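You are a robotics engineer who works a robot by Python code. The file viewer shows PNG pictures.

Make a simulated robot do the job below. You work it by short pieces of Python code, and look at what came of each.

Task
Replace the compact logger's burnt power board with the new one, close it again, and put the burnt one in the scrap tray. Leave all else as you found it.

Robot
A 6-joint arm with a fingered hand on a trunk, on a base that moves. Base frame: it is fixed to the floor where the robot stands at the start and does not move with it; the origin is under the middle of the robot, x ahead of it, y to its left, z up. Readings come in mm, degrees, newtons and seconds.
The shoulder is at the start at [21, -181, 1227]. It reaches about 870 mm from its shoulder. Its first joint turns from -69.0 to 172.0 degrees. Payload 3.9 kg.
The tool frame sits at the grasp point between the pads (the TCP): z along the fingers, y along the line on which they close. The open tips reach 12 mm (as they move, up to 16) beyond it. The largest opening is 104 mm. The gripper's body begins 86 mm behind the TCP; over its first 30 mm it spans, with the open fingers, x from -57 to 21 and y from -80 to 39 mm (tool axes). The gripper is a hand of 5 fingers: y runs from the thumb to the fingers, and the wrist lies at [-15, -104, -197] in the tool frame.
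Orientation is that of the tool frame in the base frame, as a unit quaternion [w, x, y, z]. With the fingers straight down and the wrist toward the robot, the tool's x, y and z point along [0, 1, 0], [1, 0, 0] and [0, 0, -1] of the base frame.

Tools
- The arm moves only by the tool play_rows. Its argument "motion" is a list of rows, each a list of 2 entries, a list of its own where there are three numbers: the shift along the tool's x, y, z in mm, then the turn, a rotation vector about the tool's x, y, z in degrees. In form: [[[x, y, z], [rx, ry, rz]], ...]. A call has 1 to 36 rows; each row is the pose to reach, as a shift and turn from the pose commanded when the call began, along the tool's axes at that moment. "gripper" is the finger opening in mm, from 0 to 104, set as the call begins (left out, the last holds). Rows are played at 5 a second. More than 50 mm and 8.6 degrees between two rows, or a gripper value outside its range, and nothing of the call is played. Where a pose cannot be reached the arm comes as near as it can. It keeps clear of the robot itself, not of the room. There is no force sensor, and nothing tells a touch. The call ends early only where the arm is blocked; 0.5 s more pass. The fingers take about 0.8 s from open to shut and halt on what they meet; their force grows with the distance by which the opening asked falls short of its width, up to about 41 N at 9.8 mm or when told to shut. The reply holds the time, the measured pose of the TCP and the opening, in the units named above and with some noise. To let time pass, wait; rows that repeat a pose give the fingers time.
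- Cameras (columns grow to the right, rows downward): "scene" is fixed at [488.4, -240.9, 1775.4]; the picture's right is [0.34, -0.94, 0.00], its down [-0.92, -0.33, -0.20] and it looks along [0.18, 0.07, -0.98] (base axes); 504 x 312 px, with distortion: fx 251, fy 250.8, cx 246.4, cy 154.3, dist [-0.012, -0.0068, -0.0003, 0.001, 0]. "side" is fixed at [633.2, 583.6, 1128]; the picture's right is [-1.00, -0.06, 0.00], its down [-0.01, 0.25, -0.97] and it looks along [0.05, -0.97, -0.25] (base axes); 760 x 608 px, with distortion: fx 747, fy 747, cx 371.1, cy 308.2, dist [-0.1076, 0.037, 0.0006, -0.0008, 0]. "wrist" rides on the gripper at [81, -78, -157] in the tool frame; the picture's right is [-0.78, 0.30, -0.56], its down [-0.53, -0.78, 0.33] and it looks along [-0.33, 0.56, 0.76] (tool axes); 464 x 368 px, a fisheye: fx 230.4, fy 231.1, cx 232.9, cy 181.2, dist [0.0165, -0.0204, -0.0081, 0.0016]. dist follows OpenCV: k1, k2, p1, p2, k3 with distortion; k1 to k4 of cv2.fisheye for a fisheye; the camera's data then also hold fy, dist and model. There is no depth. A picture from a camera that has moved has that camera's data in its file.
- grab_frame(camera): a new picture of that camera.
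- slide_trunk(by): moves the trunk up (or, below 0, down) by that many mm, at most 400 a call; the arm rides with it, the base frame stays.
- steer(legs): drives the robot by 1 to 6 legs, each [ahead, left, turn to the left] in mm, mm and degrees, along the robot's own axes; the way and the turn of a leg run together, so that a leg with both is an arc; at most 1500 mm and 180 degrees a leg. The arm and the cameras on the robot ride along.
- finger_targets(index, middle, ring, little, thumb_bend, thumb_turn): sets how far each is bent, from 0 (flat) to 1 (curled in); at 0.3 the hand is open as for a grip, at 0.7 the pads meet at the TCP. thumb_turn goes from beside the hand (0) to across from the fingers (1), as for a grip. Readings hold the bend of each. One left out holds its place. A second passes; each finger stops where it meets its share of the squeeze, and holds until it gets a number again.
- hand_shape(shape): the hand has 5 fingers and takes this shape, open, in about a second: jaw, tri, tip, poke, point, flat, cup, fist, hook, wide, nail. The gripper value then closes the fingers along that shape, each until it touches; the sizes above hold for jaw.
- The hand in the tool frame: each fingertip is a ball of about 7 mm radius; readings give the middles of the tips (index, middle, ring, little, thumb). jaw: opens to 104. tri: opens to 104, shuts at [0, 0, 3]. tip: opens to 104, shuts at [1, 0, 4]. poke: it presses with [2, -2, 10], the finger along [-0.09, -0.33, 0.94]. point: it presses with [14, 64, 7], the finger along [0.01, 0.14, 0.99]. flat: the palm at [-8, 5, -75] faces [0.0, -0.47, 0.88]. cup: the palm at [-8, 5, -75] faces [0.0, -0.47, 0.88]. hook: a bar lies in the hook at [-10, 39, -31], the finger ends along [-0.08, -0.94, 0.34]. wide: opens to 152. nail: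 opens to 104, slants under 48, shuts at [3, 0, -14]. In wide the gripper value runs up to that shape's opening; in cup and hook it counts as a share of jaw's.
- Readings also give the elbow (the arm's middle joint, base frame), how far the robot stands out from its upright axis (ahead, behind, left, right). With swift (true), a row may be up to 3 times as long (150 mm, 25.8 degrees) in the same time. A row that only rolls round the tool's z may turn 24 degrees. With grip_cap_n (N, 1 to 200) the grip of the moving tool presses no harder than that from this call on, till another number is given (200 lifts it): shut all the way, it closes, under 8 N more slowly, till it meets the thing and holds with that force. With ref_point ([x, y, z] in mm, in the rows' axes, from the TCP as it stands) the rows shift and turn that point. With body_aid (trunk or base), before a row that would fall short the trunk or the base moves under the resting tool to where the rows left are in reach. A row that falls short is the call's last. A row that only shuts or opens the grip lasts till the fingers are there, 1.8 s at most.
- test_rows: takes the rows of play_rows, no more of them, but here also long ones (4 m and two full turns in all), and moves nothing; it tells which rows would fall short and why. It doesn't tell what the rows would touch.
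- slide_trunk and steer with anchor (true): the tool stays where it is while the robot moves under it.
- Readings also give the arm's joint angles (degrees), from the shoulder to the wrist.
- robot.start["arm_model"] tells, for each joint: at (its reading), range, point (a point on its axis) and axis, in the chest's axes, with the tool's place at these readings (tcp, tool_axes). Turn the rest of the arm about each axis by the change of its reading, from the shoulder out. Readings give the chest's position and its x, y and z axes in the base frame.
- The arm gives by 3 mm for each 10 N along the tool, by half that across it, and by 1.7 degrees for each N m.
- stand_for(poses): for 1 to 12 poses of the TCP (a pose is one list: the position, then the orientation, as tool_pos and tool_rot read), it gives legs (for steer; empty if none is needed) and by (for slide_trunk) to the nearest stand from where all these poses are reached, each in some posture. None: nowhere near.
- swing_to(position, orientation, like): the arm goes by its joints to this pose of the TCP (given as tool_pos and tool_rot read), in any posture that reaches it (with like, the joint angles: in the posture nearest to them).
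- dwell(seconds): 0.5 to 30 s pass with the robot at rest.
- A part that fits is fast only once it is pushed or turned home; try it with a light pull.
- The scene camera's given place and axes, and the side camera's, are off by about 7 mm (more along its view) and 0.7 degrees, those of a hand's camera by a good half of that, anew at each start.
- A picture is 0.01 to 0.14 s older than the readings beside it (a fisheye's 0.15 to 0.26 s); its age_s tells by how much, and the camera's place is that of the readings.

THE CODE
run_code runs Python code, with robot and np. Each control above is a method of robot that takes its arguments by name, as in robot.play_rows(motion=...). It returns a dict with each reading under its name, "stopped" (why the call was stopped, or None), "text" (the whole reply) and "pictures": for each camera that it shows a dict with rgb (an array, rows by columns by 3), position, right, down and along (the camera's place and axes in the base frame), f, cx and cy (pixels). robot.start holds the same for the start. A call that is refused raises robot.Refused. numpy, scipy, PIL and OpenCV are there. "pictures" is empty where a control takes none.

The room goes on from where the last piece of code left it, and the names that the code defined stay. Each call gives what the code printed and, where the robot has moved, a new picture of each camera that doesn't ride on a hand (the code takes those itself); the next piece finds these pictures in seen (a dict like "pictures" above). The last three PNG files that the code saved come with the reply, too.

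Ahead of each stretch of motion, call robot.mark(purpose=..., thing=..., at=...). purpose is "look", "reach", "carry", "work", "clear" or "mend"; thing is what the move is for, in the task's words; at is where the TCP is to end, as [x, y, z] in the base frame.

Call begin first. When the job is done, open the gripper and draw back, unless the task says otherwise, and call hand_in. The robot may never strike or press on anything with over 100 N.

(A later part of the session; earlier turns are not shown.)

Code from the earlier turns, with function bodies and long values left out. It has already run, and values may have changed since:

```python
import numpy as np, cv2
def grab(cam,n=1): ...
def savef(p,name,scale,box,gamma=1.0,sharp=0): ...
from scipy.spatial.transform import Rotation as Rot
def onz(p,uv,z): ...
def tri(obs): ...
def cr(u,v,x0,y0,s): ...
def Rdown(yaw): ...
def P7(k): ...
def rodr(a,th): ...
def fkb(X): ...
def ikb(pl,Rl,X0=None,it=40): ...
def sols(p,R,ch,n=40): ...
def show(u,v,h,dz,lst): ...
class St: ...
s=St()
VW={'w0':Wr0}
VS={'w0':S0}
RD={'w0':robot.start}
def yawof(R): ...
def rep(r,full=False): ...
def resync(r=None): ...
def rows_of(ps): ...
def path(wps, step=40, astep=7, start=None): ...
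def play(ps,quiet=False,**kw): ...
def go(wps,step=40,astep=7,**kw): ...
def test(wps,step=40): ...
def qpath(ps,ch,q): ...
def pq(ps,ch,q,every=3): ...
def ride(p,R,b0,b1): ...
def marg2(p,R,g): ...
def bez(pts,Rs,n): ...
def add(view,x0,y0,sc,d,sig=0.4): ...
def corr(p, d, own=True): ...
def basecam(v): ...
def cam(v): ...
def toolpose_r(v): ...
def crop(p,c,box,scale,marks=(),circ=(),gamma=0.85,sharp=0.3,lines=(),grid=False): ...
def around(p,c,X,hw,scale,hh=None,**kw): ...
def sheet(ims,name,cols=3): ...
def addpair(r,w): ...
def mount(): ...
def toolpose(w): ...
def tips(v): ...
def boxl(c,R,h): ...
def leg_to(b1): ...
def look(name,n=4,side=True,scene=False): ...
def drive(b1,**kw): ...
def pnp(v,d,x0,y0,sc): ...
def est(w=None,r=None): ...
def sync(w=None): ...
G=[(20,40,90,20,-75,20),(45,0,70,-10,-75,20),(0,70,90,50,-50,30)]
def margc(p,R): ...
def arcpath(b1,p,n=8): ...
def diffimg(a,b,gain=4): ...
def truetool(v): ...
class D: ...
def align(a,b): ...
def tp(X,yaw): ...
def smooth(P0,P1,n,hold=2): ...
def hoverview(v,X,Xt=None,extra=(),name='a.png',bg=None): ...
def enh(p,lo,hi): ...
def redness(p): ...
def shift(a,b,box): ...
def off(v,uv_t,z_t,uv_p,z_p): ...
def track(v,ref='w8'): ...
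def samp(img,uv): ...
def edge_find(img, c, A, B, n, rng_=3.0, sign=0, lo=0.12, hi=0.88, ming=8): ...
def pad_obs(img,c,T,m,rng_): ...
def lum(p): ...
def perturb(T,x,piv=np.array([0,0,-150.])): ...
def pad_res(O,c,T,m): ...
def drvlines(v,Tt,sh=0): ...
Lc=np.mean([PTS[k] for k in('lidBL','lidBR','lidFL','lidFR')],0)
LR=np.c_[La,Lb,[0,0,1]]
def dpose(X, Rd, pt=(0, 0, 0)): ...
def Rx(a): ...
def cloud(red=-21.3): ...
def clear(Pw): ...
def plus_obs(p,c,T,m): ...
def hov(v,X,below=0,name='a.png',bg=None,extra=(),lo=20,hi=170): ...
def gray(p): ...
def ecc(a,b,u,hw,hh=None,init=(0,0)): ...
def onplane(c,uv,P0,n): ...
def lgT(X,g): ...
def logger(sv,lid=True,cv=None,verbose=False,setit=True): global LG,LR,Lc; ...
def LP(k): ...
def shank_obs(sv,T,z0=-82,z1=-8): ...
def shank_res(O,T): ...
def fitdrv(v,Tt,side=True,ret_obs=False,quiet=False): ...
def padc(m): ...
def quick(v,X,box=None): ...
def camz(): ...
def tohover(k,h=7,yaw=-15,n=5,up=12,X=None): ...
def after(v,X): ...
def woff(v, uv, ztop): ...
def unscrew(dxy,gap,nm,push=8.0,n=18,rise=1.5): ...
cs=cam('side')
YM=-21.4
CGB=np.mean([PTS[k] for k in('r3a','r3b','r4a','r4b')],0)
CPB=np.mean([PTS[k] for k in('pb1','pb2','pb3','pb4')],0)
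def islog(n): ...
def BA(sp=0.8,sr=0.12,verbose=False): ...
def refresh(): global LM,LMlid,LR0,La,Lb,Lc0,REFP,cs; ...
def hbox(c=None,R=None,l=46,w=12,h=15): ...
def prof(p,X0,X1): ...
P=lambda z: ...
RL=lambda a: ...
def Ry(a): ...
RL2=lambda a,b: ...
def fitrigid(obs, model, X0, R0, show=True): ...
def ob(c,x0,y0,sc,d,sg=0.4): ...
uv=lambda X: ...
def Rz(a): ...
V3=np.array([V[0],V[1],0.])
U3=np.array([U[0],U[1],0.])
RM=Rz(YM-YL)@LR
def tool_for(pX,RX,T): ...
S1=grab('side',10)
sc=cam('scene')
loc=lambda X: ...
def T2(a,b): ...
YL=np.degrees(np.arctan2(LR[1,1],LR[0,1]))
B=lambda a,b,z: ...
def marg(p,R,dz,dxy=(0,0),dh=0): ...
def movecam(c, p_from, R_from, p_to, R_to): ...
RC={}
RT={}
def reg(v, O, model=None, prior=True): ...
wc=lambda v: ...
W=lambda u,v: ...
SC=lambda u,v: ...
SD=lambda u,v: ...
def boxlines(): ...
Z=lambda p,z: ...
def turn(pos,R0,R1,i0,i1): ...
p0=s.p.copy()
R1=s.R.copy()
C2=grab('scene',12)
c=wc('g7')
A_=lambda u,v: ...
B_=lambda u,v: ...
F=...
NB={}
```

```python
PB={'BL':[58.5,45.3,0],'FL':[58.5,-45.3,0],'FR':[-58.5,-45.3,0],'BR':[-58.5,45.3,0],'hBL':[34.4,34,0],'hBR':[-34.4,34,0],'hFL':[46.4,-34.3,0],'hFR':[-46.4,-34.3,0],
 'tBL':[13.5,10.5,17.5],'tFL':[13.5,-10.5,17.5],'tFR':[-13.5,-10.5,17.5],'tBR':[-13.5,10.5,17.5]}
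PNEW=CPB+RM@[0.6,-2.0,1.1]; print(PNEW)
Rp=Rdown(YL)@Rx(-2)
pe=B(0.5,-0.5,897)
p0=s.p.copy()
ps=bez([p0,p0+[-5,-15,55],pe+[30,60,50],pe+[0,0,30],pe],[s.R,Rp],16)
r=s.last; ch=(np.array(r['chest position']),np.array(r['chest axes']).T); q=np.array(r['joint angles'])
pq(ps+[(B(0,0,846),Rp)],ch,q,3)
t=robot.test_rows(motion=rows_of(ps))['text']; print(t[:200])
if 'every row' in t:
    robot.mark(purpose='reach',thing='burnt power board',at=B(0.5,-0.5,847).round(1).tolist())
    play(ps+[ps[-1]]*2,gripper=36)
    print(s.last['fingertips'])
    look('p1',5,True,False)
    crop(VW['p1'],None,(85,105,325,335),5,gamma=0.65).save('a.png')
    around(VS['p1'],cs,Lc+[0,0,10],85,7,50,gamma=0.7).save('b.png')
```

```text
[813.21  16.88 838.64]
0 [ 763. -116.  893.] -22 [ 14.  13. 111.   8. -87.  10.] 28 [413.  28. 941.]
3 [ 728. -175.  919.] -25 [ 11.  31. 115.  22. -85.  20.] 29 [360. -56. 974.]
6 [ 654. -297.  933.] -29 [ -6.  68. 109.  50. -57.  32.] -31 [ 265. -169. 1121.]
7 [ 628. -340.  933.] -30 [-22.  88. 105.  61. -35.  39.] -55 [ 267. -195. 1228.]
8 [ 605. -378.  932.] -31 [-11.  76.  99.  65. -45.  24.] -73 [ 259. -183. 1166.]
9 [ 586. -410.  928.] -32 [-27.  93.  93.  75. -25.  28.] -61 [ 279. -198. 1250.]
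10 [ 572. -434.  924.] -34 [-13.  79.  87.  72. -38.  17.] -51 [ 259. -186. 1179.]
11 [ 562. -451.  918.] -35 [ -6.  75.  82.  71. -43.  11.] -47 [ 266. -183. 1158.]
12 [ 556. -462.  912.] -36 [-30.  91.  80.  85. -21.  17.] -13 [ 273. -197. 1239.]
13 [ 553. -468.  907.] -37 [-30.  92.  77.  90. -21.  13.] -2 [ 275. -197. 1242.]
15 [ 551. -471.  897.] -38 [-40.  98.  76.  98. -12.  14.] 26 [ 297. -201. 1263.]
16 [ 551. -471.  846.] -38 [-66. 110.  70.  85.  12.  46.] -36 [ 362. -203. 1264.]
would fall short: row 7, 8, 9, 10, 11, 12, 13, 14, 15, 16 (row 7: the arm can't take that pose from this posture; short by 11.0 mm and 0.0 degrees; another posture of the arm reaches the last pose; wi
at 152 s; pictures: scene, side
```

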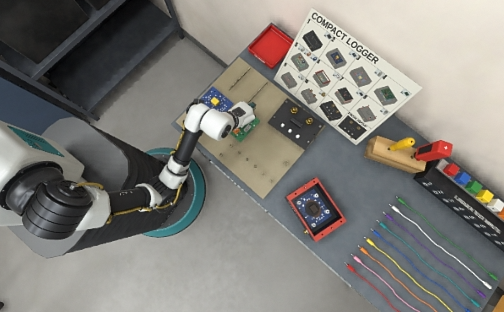

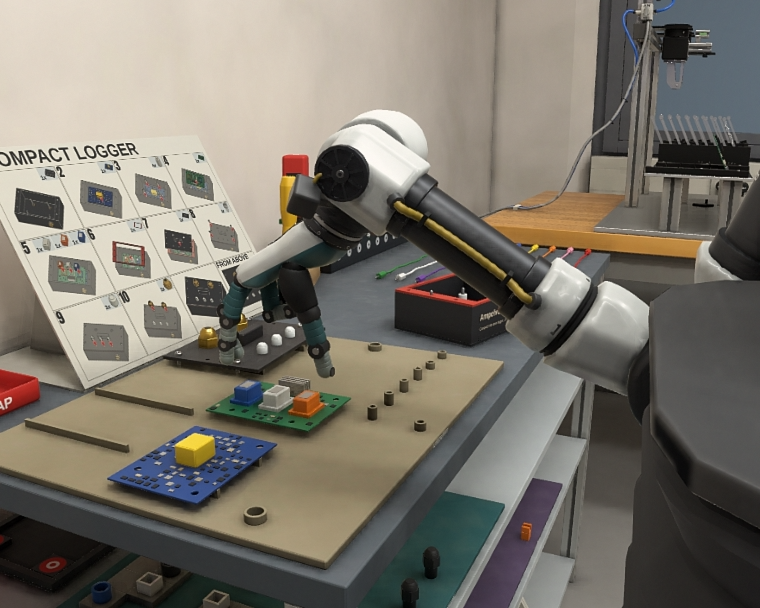

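```python
print(G)
def margv(P,Rs,cp,cR):
    P=np.array(P,float); Rs=np.array(Rs)
    pl=(P-cp)@cR; Rl_=cR.T@Rs; best=None; bx=None
    for g in G:
        X,m,_=ikb(pl,Rl_,g,40); m=np.where((X[:,4]<-15)&(X[:,1]<95),m,np.minimum(m,-5))
        p_,_,Pj,A=fkb(X); J=np.concatenate([np.cross(A,p_[:,None]-Pj),200*A],2); sv=np.linalg.svd(J,compute_uv=False)[:,-1]
        m=np.minimum(m,sv*0.6)
        if best is None: best=m; bx=X
        else: bx=np.where((m>best)[:,None],X,bx); best=np.maximum(best,m)
    return best,bx
yaws=[-20,-30,-38,-50,-60,-70,-80,-95,-110,-128]
pts={'matB':np.array([712,-240,850.]),'matB+':np.array([712,-240,900.]),'mid1':np.array([660,-315,915.]),'mid2':np.array([605,-395,925.]),'box+':B(0,0,915),'box':B(0,0,847),
 'FL':B(46,-34,850),'FL+':B(46,-34,900),'FR':B(-46,-34,850),'FR+':B(-46,-34,900),'BL':B(34,34,850),'BR':B(-34,34,850),'new':PNEW+[0,0,13]}
print(ch[0])
for dz in (0,40,90):
    print('dz',dz,yaws)
    for k,p in pts.items():
        m,_=margv([p]*len(yaws),[Rdown(y) for y in yaws],ch[0]+[0,0,dz],ch[1]); print('%6s'%k,' '.join('%4d'%a for a in np.clip(m,-9,99)))
```

```text
[(20, 40, 90, 20, -75, 20), (45, 0, 70, -10, -75, 20), (0, 70, 90, 50, -50, 30)]
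[ 350.8  309.5 1248.9]
dz 0 [-20, -30, -38, -50, -60, -70, -80, -95, -110, -128]
  matB   43   43   42   38   34   30   26   20   13    6
 matB+   38   37   35   30   25   21   18   12    7    0
  mid1   19   21   24   29   33   27   21   14    8    1
  mid2   -8   -9   -9   -9    9   19   26   22   14    7
  box+   15   11    3   -2    0   13   20   27   27   20
   box   19   22   23   25   28   31   33   35   35   28
    FL   15    7    2    8   15   22   27   34   27   18
   FL+   -9   -9   -9   -9   -9   -9   -1   22   21   11
    FR   15   17   16   14   15   18   22   27   30   28
   FR+   11    3   -9   -9   -9   -9   -9   13   23   23
    BL   20   25   28   31   34   37   38   37   33   16
    BR   -9   -9   12   20   24   26   28   26   17   -9
   new    6    3    2    0   -9   -9   -9   -7    0    1
dz 40 [-20, -30, -38, -50, -60, -70, -80, -95, -110, -128]
  matB   49   48   48   44   40   36   32   26   19   12
 matB+   42   41   41   36   32   28   24   18   12    5
  mid1   31   32   34   37   39   33   27   20   13    7
  mid2   19   16   17   21   25   30   34   27   20   13
  box+   19   20   20   20   22   25   29   33   32   26
   box   15   22   24   28   31   35   37   37   33   20
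    FL   25   23   24   27   31   35   38   41   33   24
   FL+    9   -9   -9   -9    4   17   24   32   26   17
    FR   10   18   20   22   24   27   30   33   32   25
   FR+   15   16   14    8    8   13   18   25   29   28
    BL   13   22   26   31   34   37   38   35   26   -1
    BR   -9   -9   -6   12   18   22   22   17   -3   -9
   new    8    5    3    1    0    0    0    0    1    3
dz 90 [-20, -30, -38, -50, -60, -70, -80, -95, -110, -128]
  matB   51   51   48   45   42   39   37   34   27   20
 matB+   49   48   48   44   40   36   32   26   19   12
  mid1   40   43   45   48   46   40   35   27   21   14
  mid2   29   30   31   35   38   41   43   34   27   20
  box+   18   23   25   27   30   33   36   37   34   25
   box   -9   11   19   24   28   32   35   31   21   -9
    FL   25   26   27   32   37   42   46   47   41   34
   FL+   25   23   24   27   31   35   38   41   33   24
    FR   -9    3   15   21   24   28   32   33   28    7
   FR+   10   18   20   22   24   27   30   33   32   25
    BL   -9    2   16   24   28   31   29   21    1   -9
    BR   -9   -9   -9   -9   -9   -9   -6   -9   -9   -9
   new    9    7    5    4    3    2    2    2    3    4
at 152 s; pictures: none, as the robot has not moved
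```

```python
r=s.last; bx,by,bh=r['robot x, y, heading']; print(bx,by,bh,r['chest position'],r['chest axes'],r['stands out'],r['trunk travel left (down, up)'])
cl=Rz(-bh)@(ch[0]-[bx,by,0]); cRl=Rz(-bh)@ch[1]; print(cl)
PMB=750*U3+40*V3; PMB[2]=829.5; print(PMB)
need={'box':(B(0,0,847),Rp),'box+':(B(0,0,920),Rp),'FL':(B(46,-34,876),Rdown(YL-45)),'FL+':(B(46,-34,915),Rdown(YL-45)),'FR':(B(-46,-34,876),Rdown(YL+45)),'FR+':(B(-46,-34,915),Rdown(YL+45)),
'BL':(B(34,34,876),Rdown(YL-90)),'BR':(B(-34,34,876),Rdown(YL-90)),'BL+':(B(34,34,915),Rdown(YL-90)),'gr':(B(0,4,868),Rdown(YL-90)),'gr+':(B(0,4,920),Rdown(YL-90)),
'lid':(B(0,0,896),Rdown(YL)@Rx(-8)),'lid+':(B(0,0,930),Rdown(YL)@Rx(-8)),'mid':(np.array([620,-370,925.]),Rdown(-35)),'midl':(np.array([680,-400,935.]),Rdown(-32)@Rx(-8)),
'matB':(PMB+[0,0,13],Rdown(YM)),'lidM':(np.array([838,-310,853.]),Rdown(-20)@Rx(-10)),'grM':(np.array([765,-110,850.]),Rdown(YM)),'grM+':(np.array([765,-110,890.]),Rdown(YM)),'new':(PNEW+[0,0,13],Rdown(YM)),'new+':(PNEW+[0,0,50],Rdown(YM))}
cands=[(u,v,h,dz) for u in (150,200,245) for v in range(150,451,50) for h in (-45,-35,-25,-16,-5,5,15) for dz in (-60,-20,20,60,100)]
def chests(cands):
    CPs=np.array([Rz(h)@cl+u*U3+v*V3+[0,0,dz] for u,v,h,dz in cands]); CRs=np.array([Rz(h)@cRl for u,v,h,dz in cands]); return CPs,CRs
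def margs(p,R,CPs,CRs):
    pl=np.einsum('nji,nj->ni',CRs,p-CPs); Rl_=CRs.transpose(0,2,1)@R; best=None
    for g in G:
        X,m,_=ikb(pl,Rl_,g,30); m=np.where((X[:,4]<-15)&(X[:,1]<95),m,np.minimum(m,-5))
        p_,_,Pj,A=fkb(X); J=np.concatenate([np.cross(A,p_[:,None]-Pj),200*A],2); sv=np.linalg.svd(J,compute_uv=False)[:,-1]
        m=np.minimum(m,sv*0.6); best=m if best is None else np.maximum(best,m)
    return best
CPs,CRs=chests(cands)
M={k:margs(p,R,CPs,CRs) for k,(p,R) in need.items()}
print('now uv',uv(np.array([bx,by,0])))
for ex in ([],['new','new+']):
    ks=[k for k in need if k not in ex]; mm=np.min([M[k] for k in ks],0)
    for i in np.argsort(-mm)[:8]: print(cands[i],round(mm[i],1),{k:int(M[k][i]) for k in need if M[k][i]<mm[i]+6})
    print()
```

```text
376.7 306.8 -16.4 [350.8, 309.5, 1248.9] [[0.9585, -0.2833, -0.0312], [0.2835, 0.959, 0.0024], [0.0292, -0.0111, 0.9995]] [568.0, 295.0, 284.0, 351.0] [-352.0, 105.0]
[ -25.61   -4.72 1248.9 ]
[ 711.55 -240.34  829.5 ]
now uv [236.4 424.4   0. ]
(150, 250, -5, 100) 5.1 {'new': 6, 'new+': 5}
(150, 200, -5, 100) 1.3 {'new': 2, 'new+': 1}
(200, 350, -16, 60) -9.8 {'BR': -9, 'new+': -4}
(150, 350, -16, -60) -19.7 {'BR': -19}
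(150, 150, -5, 100) -22.0 {'new+': -21}
(200, 350, -16, 20) -24.6 {'lid+': -24, 'new+': -21}
(200, 350, -5, 100) -25.0 {'lid+': -25}
(150, 300, -5, 100) -25.0 {'BR': -25}

(245, 350, -16, 100) 13.6 {'FR': 14, 'FR+': 18, 'BR': 15, 'lid+': 13, 'grM': 19, 'grM+': 19, 'new': -5, 'new+': -27}
(200, 300, -16, 60) 12.0 {'gr+': 15, 'grM': 12, 'grM+': 12, 'new': -49, 'new+': -69}
(150, 250, -5, 100) 11.4 {'FR+': 16, 'BR': 11, 'gr+': 16, 'lid+': 15, 'lidM': 16, 'new': 6, 'new+': 5}
(245, 400, -25, -60) 10.9 {'FR': 10, 'FR+': 13, 'BR': 14, 'gr+': 13, 'lid+': 14, 'grM': 16, 'grM+': 15, 'new': -104, 'new+': -117}
(245, 300, -16, 100) 10.4 {'gr+': 15, 'lid+': 13, 'grM': 11, 'grM+': 10, 'new': -68, 'new+': -94}
(150, 300, -16, -60) 9.1 {'FL+': 14, 'BR': 12, 'gr': 14, 'gr+': 9, 'grM': 13, 'grM+': 13, 'new': -47, 'new+': -57}
(150, 200, -5, 100) 8.2 {'FR+': 8, 'gr+': 11, 'grM+': 14, 'new': 2, 'new+': 1}
(245, 350, -25, 60) 8.0 {'BR': 9, 'grM': 9, 'grM+': 7, 'new': -118, 'new+': -144}
at 152 s; pictures: none, as the robot has not moved
```

```python
def table(cands,need):
    CPs,CRs=chests(cands); print(' '*7+' '.join('%14s'%(','.join(str(a) for a in c)) for c in cands))
    for k,(p,R) in need.items(): print('%6s '%k+' '.join('%14d'%a for a in np.clip(margs(p,R,CPs,CRs),-9,99)))
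need['BR115']=(B(-34,34,876),Rdown(-113)); need['mid2']=(np.array([605,-395,915.]),Rdown(-36))
table([(236,424,-16.4,dz) for dz in (-40,0,40,60,90)]+[(240,360,-16.4,dz) for dz in (60,100)]+[(240,330,-16.4,100),(220,300,-12,100)],need)
```

```text
236,424,-16.4,-40 236,424,-16.4,0 236,424,-16.4,40 236,424,-16.4,60 236,424,-16.4,90 240,360,-16.4,60 240,360,-16.4,100 240,330,-16.4,100 220,300,-12,100
   box             15             23             24             23             20             28             28             31             30
  box+             -9             -9             17             21             24              8             25             25             16
    FL             -9             20             33             38             44             39             46             43             40
   FL+             -9             -9             21             27             36             28             39             37             35
    FR             -9             -9             -9             -9             -9             16              3             20             23
   FR+             -9             -9             -9             -9             -9             17             16             21             17
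    BL             24             23             11              0             -9             27             22             30             26
    BR              8             -7             -9             -9             -9             21              0             20             27
   BL+             18             24             23             18              6             20             27             23             19
    gr             22             28             23             17             -6             26             32             29             25
   gr+             15             20             26             28             24             17             24             20             16
   lid             -9             -9             17             19             20             15             22             25             21
  lid+             -9             -9             -9             13             19             -9             17             17              5
   mid             -9             -9             19             26             33             28             39             42             38
  midl             25             31             36             37             36             43             44             48             48
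  matB             39             44             50             53             51             45             43             38             39
  lidM             49             44             38             34             26             41             36             37             38
   grM             28             33             32             32             31             20             20             16             16
  grM+             21             28             33             33             32             20             20             15             16
   new              5              6              7              8              9             -9              0             -9             -6
  new+              4              5              6              7              8             -9             -9             -9             -9
 BR115             24             20              5             -9             -9             34             24             34             37
  mid2             -9             -9             21             27             32             27             38             41             37
at 152 s; pictures: none, as the robot has not moved
```

```python
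def cur():
    r=s.last; return (np.array(r['chest position']),np.array(r['chest axes']).T),np.array(r['joint angles'])
def ok(ps,every=4):
    ch,q=cur(); o=qpath(ps,ch,q); t=robot.test_rows(motion=rows_of(ps))['text']
    print('min margin',min(b[1] for b in o),'end q',o[-1][0],'max dq',np.abs(np.diff(np.array([b[0] for b in o]),axis=0)).max() if len(o)>1 else 0,t[:160].split('\n')[0]); return 'every row' in t
robot.mark(purpose='reach',thing='burnt power board',at=B(0.5,-0.5,847).round(1).tolist())
r=robot.slide_trunk(by=60); s.p=s.p+[0,0,60]; rep(r)
p0=s.p.copy(); pe=B(0.5,-0.5,897)
ps=bez([p0,p0+[-30,-70,0],pe+[40,60,45],pe+[0,0,25],pe],[s.R,Rp],14)
if ok(ps):
    play(ps+[ps[-1]]*2,gripper=36)
    print(s.last['fingertips'])
    look('p1',5,True,False)
    crop(VW['p1'],None,(85,105,325,335),5,gamma=0.65).save('a.png')
    around(VS['p1'],cs,Lc+[0,0,10],85,7,50,gamma=0.7).save('b.png')
```

```text
t 153.2 stop None pos [ 765.  -110.8  944.9] err [ 0.21  0.59 -0.1 ] rerr [-0.26  0.38  0.09] yaw -21.8 w 93.9 q [13.9, 10.3, 0.0, 109.4, 5.9, -86.2, 7.7]
min margin 31 end q [ -1.  63.  66.  66. -40.   0.] max dq 11.0 every row is in reach
Traceback (most recent call last):
  File "code120", line 11, in <module>
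    play(ps+[ps[-1]]*2,gripper=36)
    ~~~~^^^^^^^^^^^^^^^^^^^^^^^^^^
  File "code13", line 29, in play
    r=robot.play_rows(motion=rows_of(a),**kw); s.p,s.R=a[-1][0].copy(),a[-1][1].copy(); s.log.append((s.p.copy(),s.R.copy(),{k:v for k,v in r.items() if k!='pictures'}))
Refused: row 5 steps farther than a row can; nothing moved
at 153 s; pictures: scene, side
```

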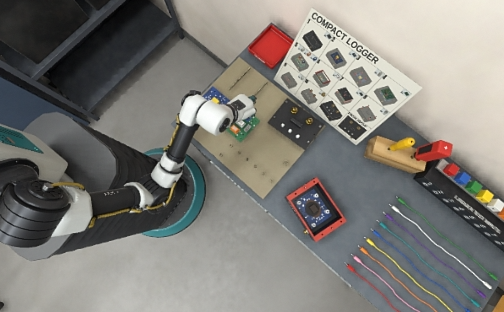

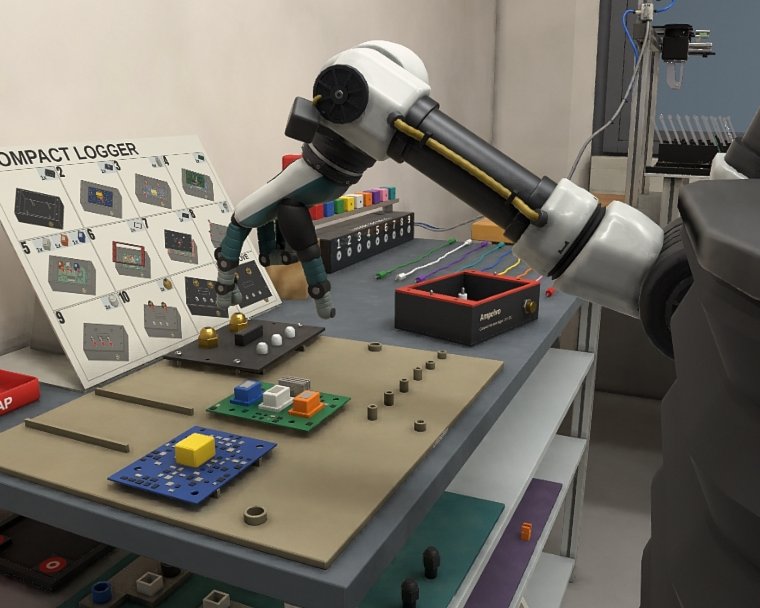

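```python
def flow(pts,R0,R1,vmax=42,amax=7.5,v0=8,v1=5,acc=10,turn=(0.0,1.0)):
    # Bezier through control points, sampled with a smooth speed profile (mm per row)
    pts=np.array(pts,float); t=np.linspace(0,1,600)[:,None]; q=[p[None]*np.ones_like(t) for p in pts]
    while len(q)>1: q=[a+(b-a)*t for a,b in zip(q[:-1],q[1:])]
    C=q[0]; S=np.r_[0,np.cumsum(np.linalg.norm(np.diff(C,axis=0),axis=1))]; L=S[-1]
    rv=Rot.from_matrix(R1@R0.T).as_rotvec(); ang=np.degrees(np.linalg.norm(rv))
    u=np.clip((S/L-turn[0])/(turn[1]-turn[0]),0,1); f=0.7*u+0.3*u*u*(3-2*u)
    v=np.minimum(vmax,np.minimum(np.sqrt(v0**2+2*acc*S),np.sqrt(v1**2+2*acc*0.7*(L-S))))
    dt=np.maximum(np.diff(S)/v[1:],np.diff(f)*ang/amax); T=np.r_[0,np.cumsum(dt)]; n=int(np.ceil(T[-1]))
    out=[]
    for i in range(1,n+1):
        x=T[-1]*i/n; out.append((np.array([np.interp(x,T,C[:,j]) for j in range(3)]),Rot.from_rotvec(rv*np.interp(x,T,f)).as_matrix()@R0))
    return out
ps=flow([p0,p0+[-30,-70,0],pe+[40,60,45],pe+[0,0,25],pe],s.R,Rp,v1=8); print(len(ps))
if ok(ps):
    play(ps+[ps[-1]]*2,gripper=36)
    print(s.last['fingertips'])
    look('p1',5,True,False)
    crop(VW['p1'],None,(85,105,325,335),5,gamma=0.65).save('a.png')
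    around(VS['p1'],cs,Lc+[0,0,10],85,7,50,gamma=0.7).save('b.png')
```

```text
14
min margin 30 end q [ -1.  63.  66.  66. -40.   0.] max dq 9.0 every row is in reach
t 157.0 stop None pos [ 550.2 -470.2  900.6] err [-1.11  0.38  3.6 ] rerr [-0.07  0.05  0.05] yaw -37.9 w 35.7 q [-3.3, 65.0, 0.0, 69.5, 64.7, -39.1, 3.9]
[[8.4, 25.3, 3.6], [-9.4, 25.1, 4.2], [-25.1, -7.5, -54.7], [-35.5, -7.1, -61.9], [0.2, -26.7, 3.5]]
p1 tool [ 551.7  -470.58  900.23] minus cmd [0.39 0.   3.23] [-0.06  0.12  0.04]
crop 385 225 7
at 157 s; pictures: scene, side, a.png, b.png
```

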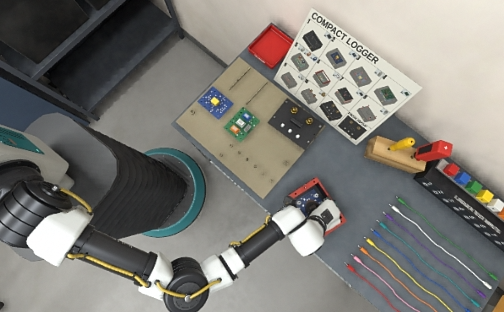

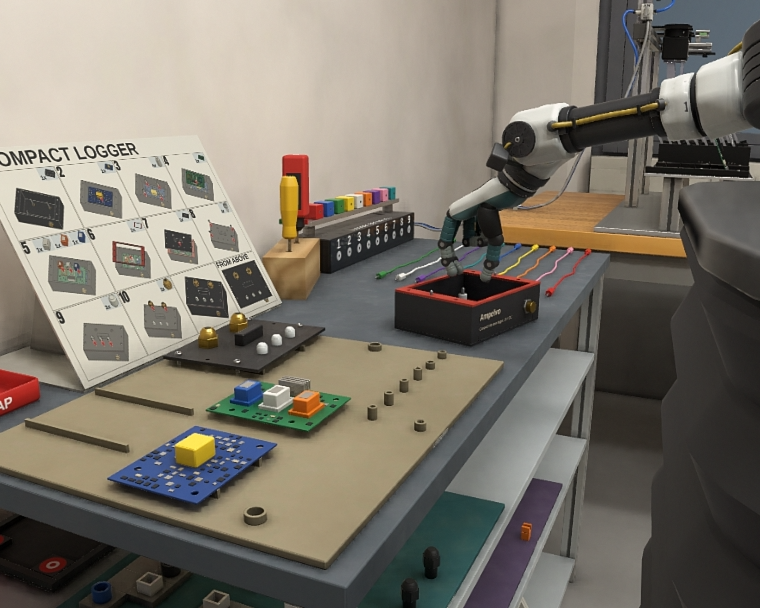

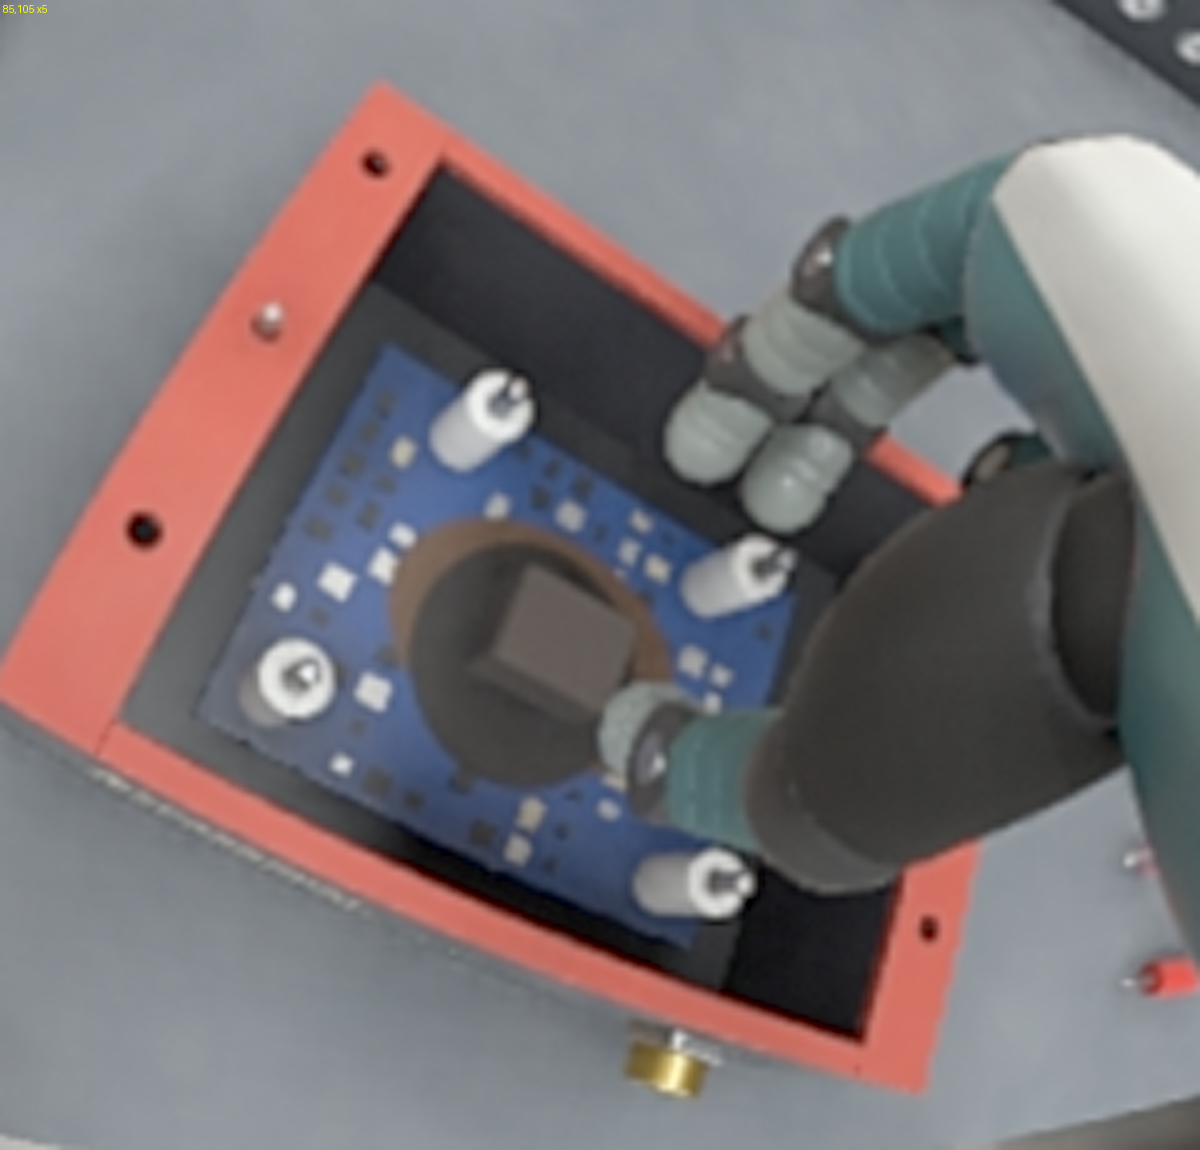

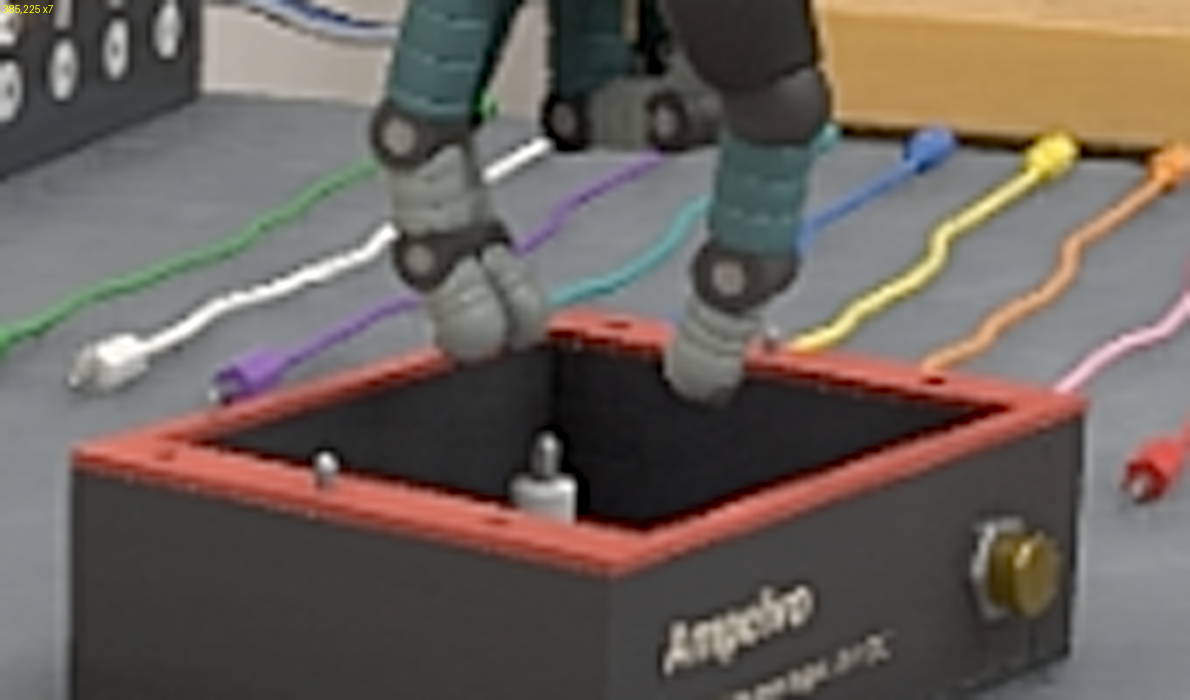

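```python
c=reg('p1',ob(wc('p1'),85,105,5,{'oBL':(380,79),'oFR':(926,1094),'iBL':(445,158),'iFL':(120,720),'iFR':(864,1041),'hBL':(375,163),'hFL':(143,529),'hFR':(928,928),'pL':(271,317)}))
W=lambda u,v:cr(u,v,85,105,5); SD=lambda u,v:cr(u,v,385,225,7); W1=lambda u,v:cr(u,v,90,100,5); c1=RC['g1']
for n,O in [('studBR',[(c,W(786,560)),(cs,SD(546,440)),(c1,W1(485,446))]),('studBL',[(c,W(516,389)),(c1,W1(346,740))]),('studFR',[(c,W(742,884)),(c1,W1(750,559))]),
 ('spBR',[(c,W(762,566)),(cs,SD(545,478)),(sc,SC(852,638))]),('spBL',[(c,W(501,402)),(sc,SC(588,252))]),('spFR',[(c,W(719,883)),(sc,SC(525,960))]),('spFL',[(c,W(296,678)),(sc,SC(170,425))])]:
    X,e=tri(O); print(n,loc(X),X[2].round(1),e.round(1))
O=ob(c,85,105,5,{'BL':(388,340),'FL':(196,716),'FR':(688,947),'tBL':(531,563),'tFL':(489,651),'tBR':(639,623)})
pb,Rb=fitrigid(O,PB,B(0,0,835),LR); print(loc(pb),pb[2])
for z in (833,836): print(z,[loc(onz(c,W(*p),z)[0])[:2].tolist() for p in [(388,340),(196,716),(688,947)]],[loc(onz(c,W(*p),z+17.5)[0])[:2].tolist() for p in [(531,563),(489,651),(639,623)]])
def cyl(Xb,h,r,n=16):
    th=np.linspace(0,2*np.pi,n+1); ring=np.c_[r*np.cos(th),r*np.sin(th),0*th]
    return [Xb+ring,Xb+ring+[0,0,h]]
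ST={'FL':(46.4,-34.3),'FR':(-46.4,-34.3),'BL':(34.4,34),'BR':(-34.4,34)}
L=[]
for k,(a,b) in ST.items(): L+=cyl(B(a,b,834),21,6.5)
crop(VW['p1'],c,(120,165,250,300),9,gamma=0.65,lines=L).save('a.png')
crop(VS['p1'],cs,(445,280,480,305),25,gamma=0.7,lines=cyl(B(-34.4,34,834),21,6.5)+cyl(B(-34.4,34,855),9,2)).save('b.png')
```

```text
p1 box seen off by [-0.1   1.74 -0.06] [ 0.04 -0.19  0.1 ] res {'oBL': [-0.3, -0.2], 'oFR': [-0.3, 0.3], 'iBL': [-0.7, 0.1], 'iFL': [0.1, -1.3], 'iFR': [0.0, -0.2], 'hBL': [0.2, 0.1], 'hFL': [0.1, 0.4], 'hFR': [0.5, 0.2], 'pL': [0.2, -0.1]}
 tool in box [-0.5  1.  17.1] z 900.3 true-cmd [ 0.54 -1.73  3.29] [-0.1   0.31 -0.07]
studBR [-33.6  34.  -19.1] 864.1 [ 0.2 -0.1  0.2  0.1 -0.1  0.1]
studBL [ 34.7  33.8 -18.8] 864.4 [ 0.1  0.1 -0.1  0.1]
studFR [-45.6 -34.  -19.3] 863.9 [ 0.2  0.1 -0.1  0.2]
spBR [-32.8  34.  -27.2] 856.0 [-0.1  0.1 -0.1 -0.1  0.2 -0. ]
spBL [ 35.6  31.7 -22.7] 860.5 [ 0.  0. -0. -0.]
spFR [-44.6 -34.1 -26.1] 857.1 [-0.   0.1  0.1 -0.1]
spFL [ 48.8 -37.5 -12.6] 870.6 [ 0.  0.  0. -0.]
pos [ 552.4 -472.8  829.6] rot [-1.39 -1.19  0.38] res [[-0.0, 0.2], [-0.9, -0.4], [0.1, -0.5], [-0.1, -0.1], [0.4, 0.8], [0.1, 0.2]]
[ -0.6   1.7 -53.6] 829.5652003051489
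833 [[58.5, 45.5], [57.2, -44.7], [-56.7, -44.5]] [[13.9, 10.1], [14.9, -10.3], [-12.4, 10.5]]
836 [[58.8, 43.8], [57.5, -45.2], [-54.9, -45.0]] [[14.9, 8.7], [15.8, -11.3], [-11.0, 9.1]]
at 157 s; pictures: a.png, b.png
```

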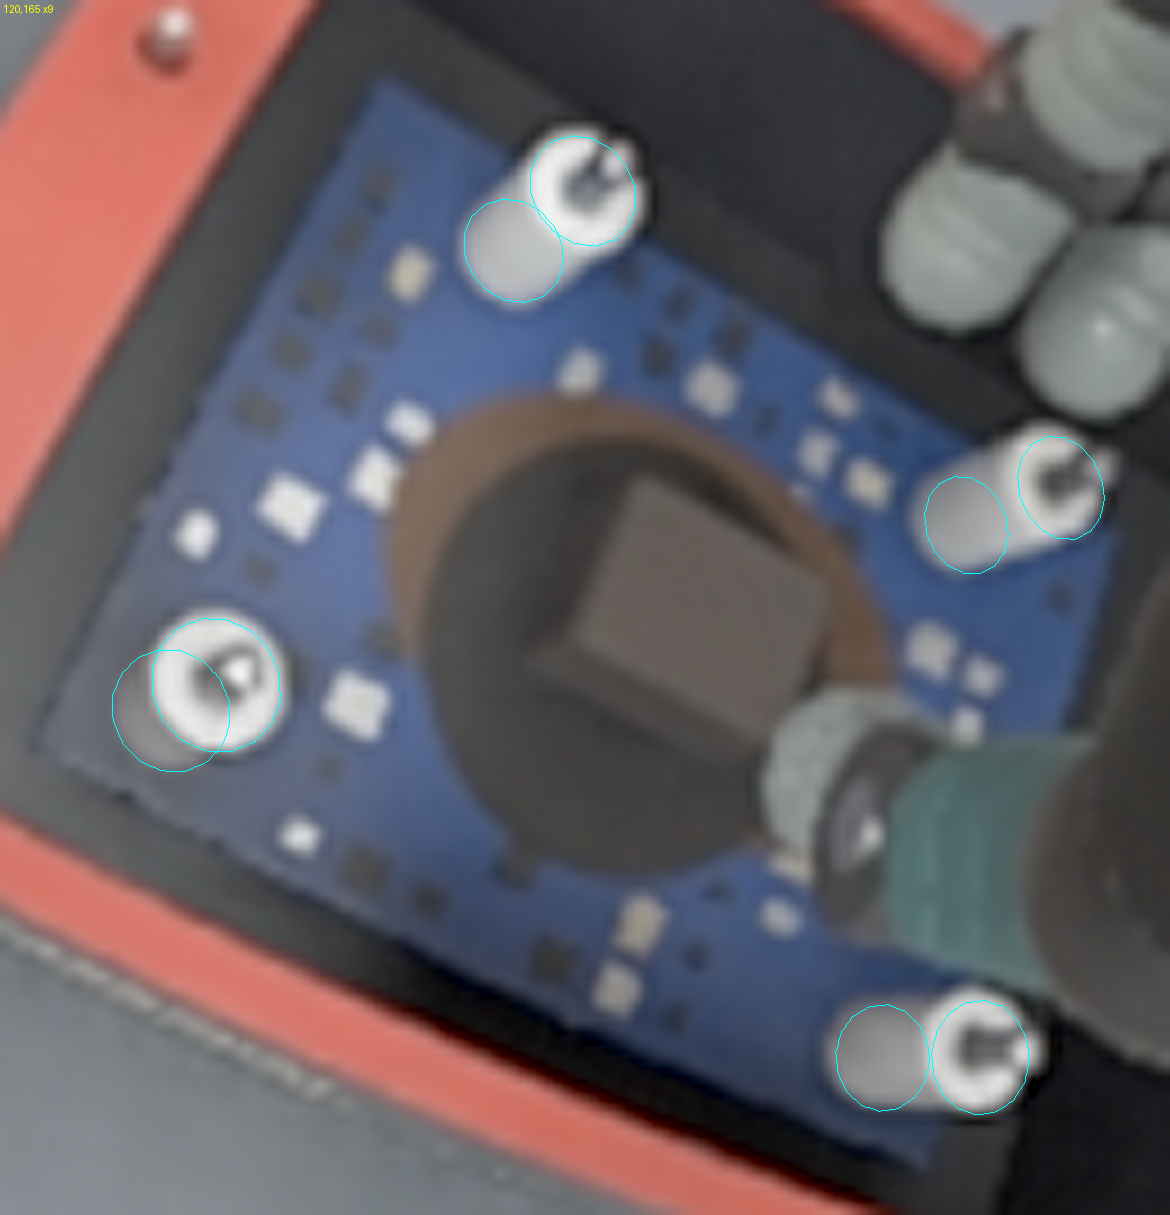

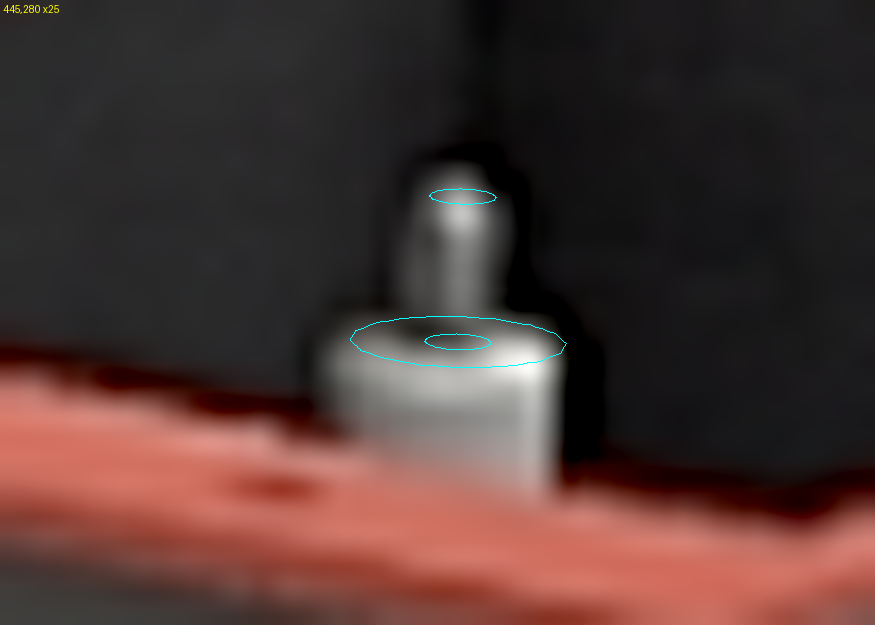

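```python
pg=s.p+LR@[0.9,-0.2,0]; pg[2]=843.0
robot.mark(purpose='reach',thing='burnt power board',at=Z(pg,845).round(1).tolist())
play([(Z(pg,z),Rp) for z in (886,870,856,847,843,843)])
look('p2',3,True)
crop(VW['p2'],None,(85,105,325,335),5,gamma=0.65).save('a.png')
around(VS['p2'],cs,Lc+[0,0,10],85,7,50,gamma=0.7).save('b.png')
```

```text
t 158.5 stop None pos [ 552.4 -468.4  846.5] err [0.7  1.35 3.5 ] rerr [-0.07  0.05  0.05] yaw -37.9 w 35.7 q [5.7, 55.7, 0.0, 59.1, 61.1, -39.0, -6.6]
p2 tool [ 553.29 -468.55  846.23] minus cmd [1.58 1.2  3.23] [-0.06  0.14  0.12]
crop 385 225 7
at 159 s; pictures: scene, side, a.png, b.png
```

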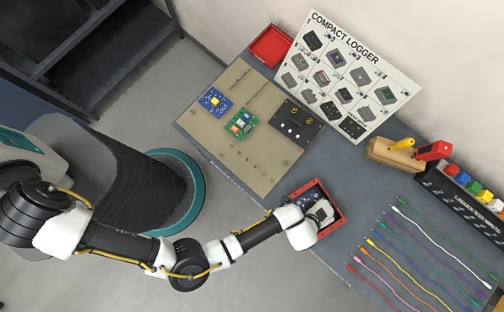

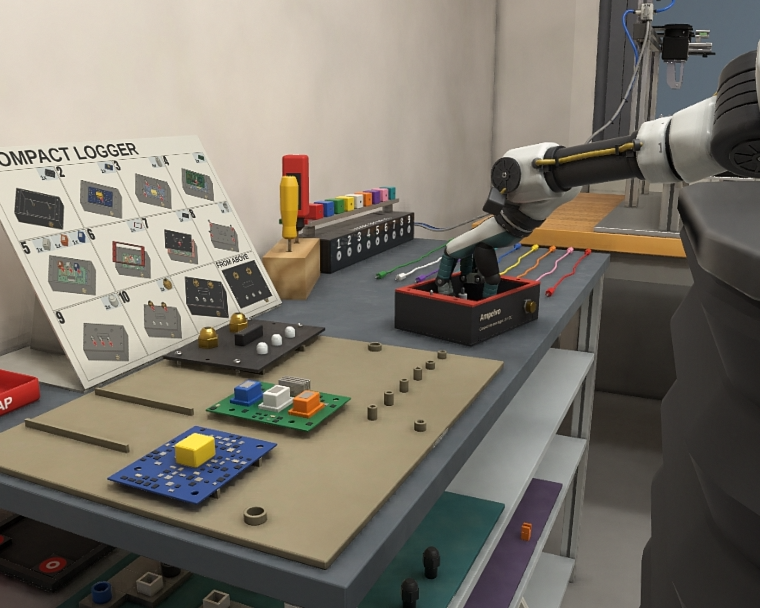

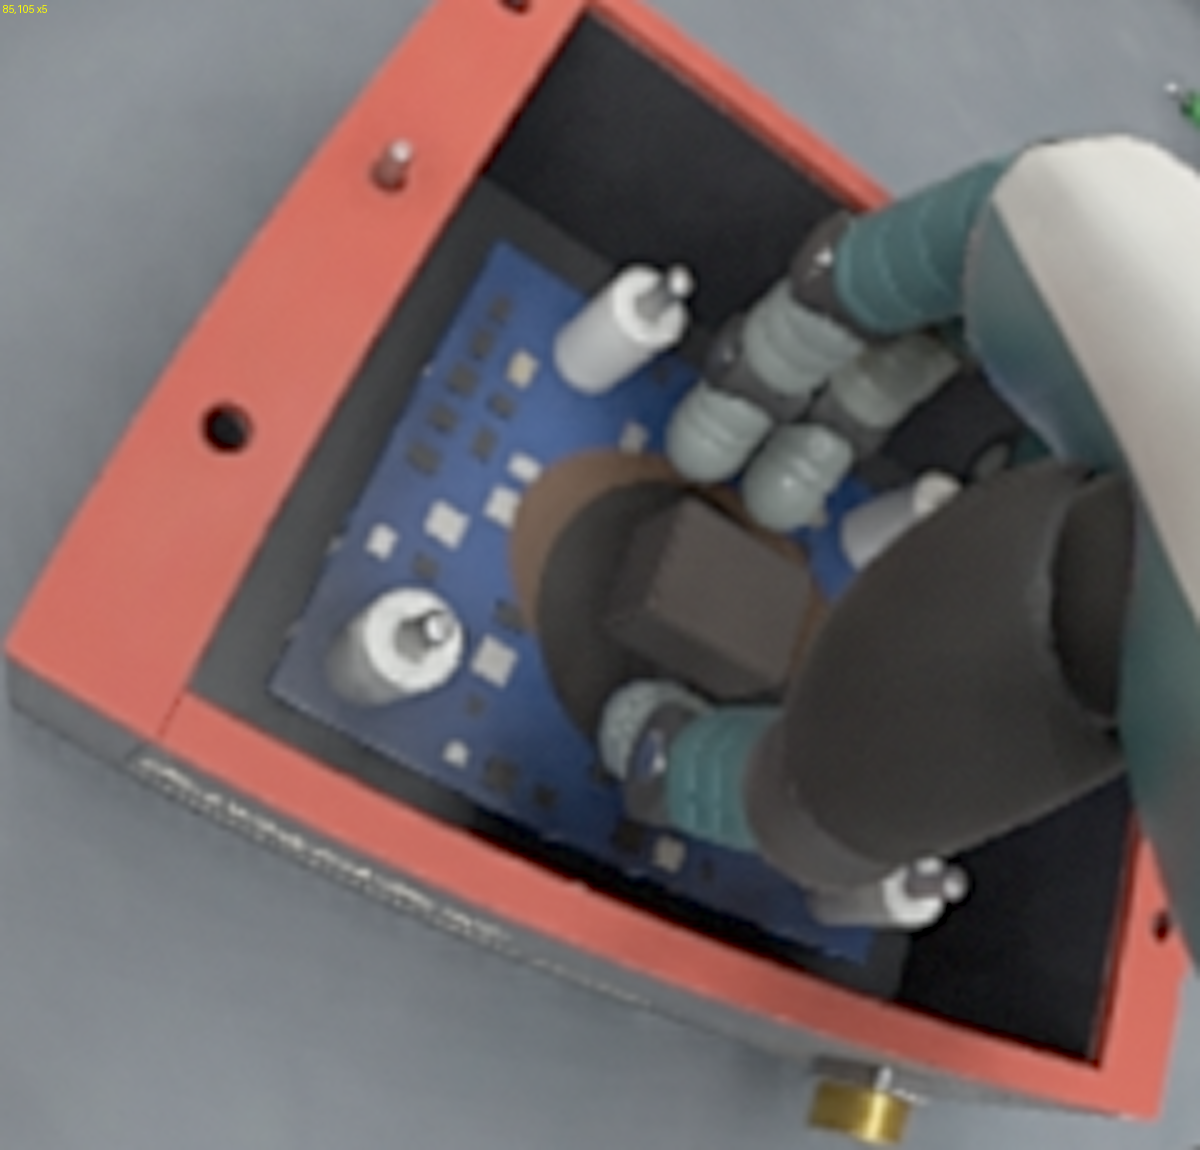

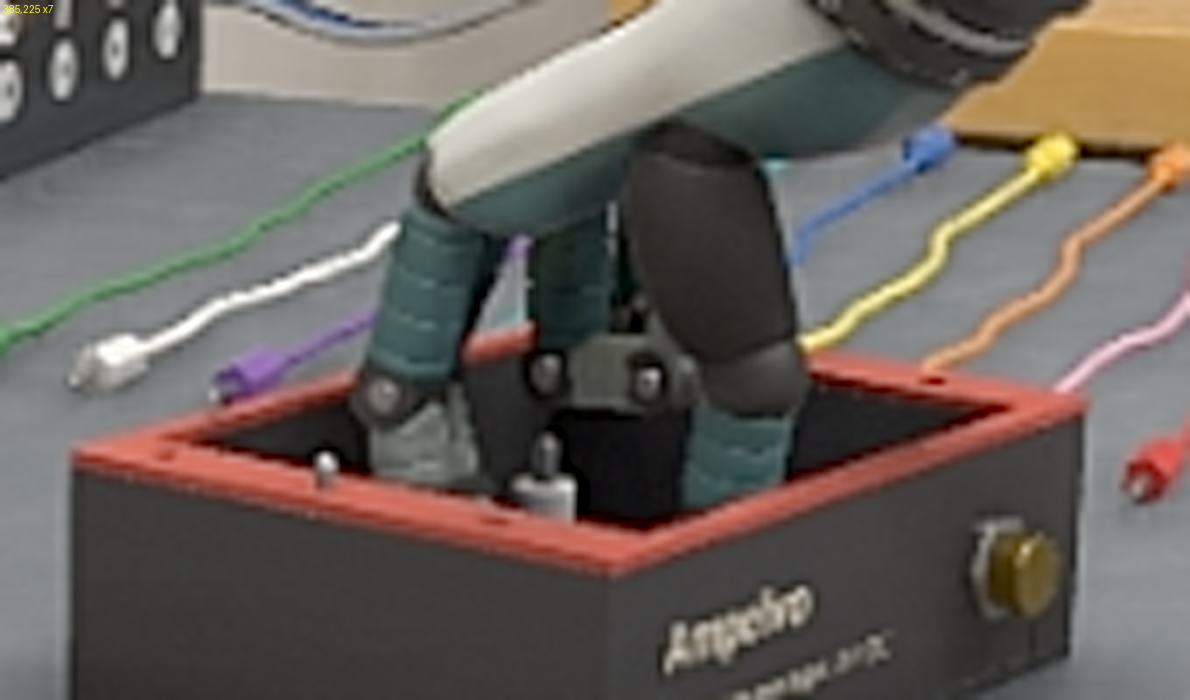

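```python
c=reg('p2',ob(wc('p2'),85,105,5,{'oFL':(3,648),'oFR':(1160,1117),'iBL':(586,3),'iFL':(190,690),'iFR':(1098,1068),'hFL':(227,428),'hFR':(1163,926),'pL':(402,151)}))
W2=lambda u,v:cr(u,v,85,105,5); cp1=RC['p1']
for n,O in [('studBL',[(c,W2(680,279)),(cp1,W(516,389)),(c1,W1(346,740))]),('studFR',[(c,W2(955,883)),(cp1,W(742,884)),(c1,W1(750,559))]),('studFL',[(c,W2(434,627)),(cp1,W(308,674))]),
 ('bBL',[(c,W2(500,239)),(cp1,W(388,340))]),('bFR',[(c,W2(866,961)),(cp1,W(688,947))]),('tBL',[(c,W2(690,494)),(cp1,W(531,563))]),('tBR',[(c,W2(814,574)),(cp1,W(639,623))]),('tFL',[(c,W2(643,604)),(cp1,W(489,651))])]:
    X,e=tri(O); print(n,loc(X),X[2].round(1),e.round(1))
for z in (830,832,834): print(z,[loc(onz(c,W2(*p),z)[0])[:2].tolist() for p in [(500,239),(268,688),(866,961)]],[loc(onz(c,W2(*p),z+17.5)[0])[:2].tolist() for p in [(690,494),(643,604),(814,574),(785,685)]])
print('tips',[loc(RT['p2'][0]+RT['p2'][1]@np.array(t)).tolist() for t in np.array(RD['p2']['fingertips'])[[0,1,4]]])
```

```text
p2 box seen off by [-1.13  0.94 -0.75] [ 0.13 -0.    0.16] res {'oFL': [-0.6, -0.0], 'oFR': [-0.1, 0.8], 'iBL': [0.8, -0.3], 'iFL': [0.9, -1.7], 'iFR': [0.8, -1.1], 'hFL': [-0.1, 0.3], 'hFR': [-0.2, 0.0], 'pL': [-0.5, 1.6]}
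 tool in box [  3.2   1.3 -36.2] z 847.0 true-cmd [2.72 0.17 3.97] [-0.19  0.14 -0.05]
studBL [ 34.9  33.9 -17.8] 865.4 [-0.3  0.4  0.5 -0.5  0.1  0.1]
studFR [-45.4 -33.8 -18.7] 864.5 [-0.2  0.1  0.4 -0.2 -0.   0.2]
studFL [ 46.7 -34.1 -18.9] 864.3 [ 0.1  0.3 -0.2 -0.5]
bBL [ 58.5  45.4 -50.1] 833.1 [-0. -0.  0.  0.]
bFR [-53.7 -45.  -45.4] 837.8 [-0.   0.2  0.  -0.3]
tBL [ 15.3   8.9 -29.4] 853.8 [ 0.2  0.4 -0.2 -0.4]
tBR [-11.7   9.8 -31.2] 852.0 [-0. -0.  0.  0.]
tFL [ 15.  -10.  -33.1] 850.2 [ 0.1  0.2 -0.1 -0.3]
830 [[58.0, 47.7], [57.6, -43.5], [-60.1, -43.1]] [[12.7, 13.0], [13.9, -8.6], [-14.5, 12.5], [-15.0, -8.8]]
832 [[58.3, 46.2], [57.9, -43.9], [-58.5, -43.6]] [[13.6, 11.8], [14.8, -9.5], [-13.3, 11.3], [-13.8, -9.7]]
834 [[58.6, 44.7], [58.2, -44.4], [-56.8, -44.0]] [[14.5, 10.5], [15.7, -10.5], [-12.1, 10.1], [-12.5, -10.7]]
tips [[11.6, 26.8, -39.0], [-6.2, 26.6, -39.5], [3.4, -25.2, -40.7]]
at 159 s; pictures: none, as the robot has not moved
```

```python
pg=s.p+LR@[-2.0,-0.7,0]+[0,0,-0.8]
play([(pg,Rp)]*1)
play([(pg,Rp)]*5,gripper=15,grip_cap_n=10)
print(s.last['fingertips'])
look('p3',4,True)
robot.mark(purpose='carry',thing='burnt power board',at=Z(pg,853).round(1).tolist())
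play([(pg+[0,0,d],Rp) for d in (2,4.5,7,7,7)])
print(s.last['fingertips'])
look('p4',4,True)
sheet([crop(VW[v],None,(110,130,300,320),3.5,gamma=0.65) for v in('p3','p4')],'a.png',2)
sheet([crop(VS[v],cs,(420,255,530,320),6,gamma=0.7) for v in('p3','p4')],'b.png',2)
```

```text
t 159.1 stop None pos [ 553.1 -470.5  845.3] err [3.18 0.39 3.1 ] rerr [0.04 0.1  0.05] yaw -37.9 w 35.8 q [6.2, 55.6, 0.0, 58.2, 61.7, -39.0, -7.7]
t 160.8 stop None pos [ 552.8 -470.5  844.9] err [2.88 0.39 2.7 ] rerr [-0.01  0.21  0.05] yaw -37.9 w 22.0 q [6.2, 55.6, 0.0, 58.2, 61.6, -39.0, -7.7]
[[7.9, 16.4, 2.9], [-8.6, 16.8, 2.7], [-25.4, -5.1, -64.6], [-35.8, -7.2, -70.1], [0.3, -15.7, 2.5]]
p3 tool [ 551.57 -470.17  844.48] minus cmd [1.65 0.72 2.28] [-0.09  0.22  0.01]
t 161.9 stop None pos [ 551.7 -470.3  851.1] err [1.78 0.59 1.9 ] rerr [-0.12  0.16  0.15] yaw -37.8 w 21.4 q [4.8, 56.6, 0.0, 60.0, 61.7, -39.1, -5.9]
[[9.0, 17.0, 3.8], [-8.6, 16.8, 2.7], [-26.3, -4.9, -65.4], [-36.7, -5.9, -71.1], [-0.1, -15.0, 1.9]]
p4 tool [ 551.36 -469.17  851.  ] minus cmd [1.44 1.72 1.8 ] [-0.1   0.21  0.14]
at 162 s; pictures: scene, side, a.png, b.png
```

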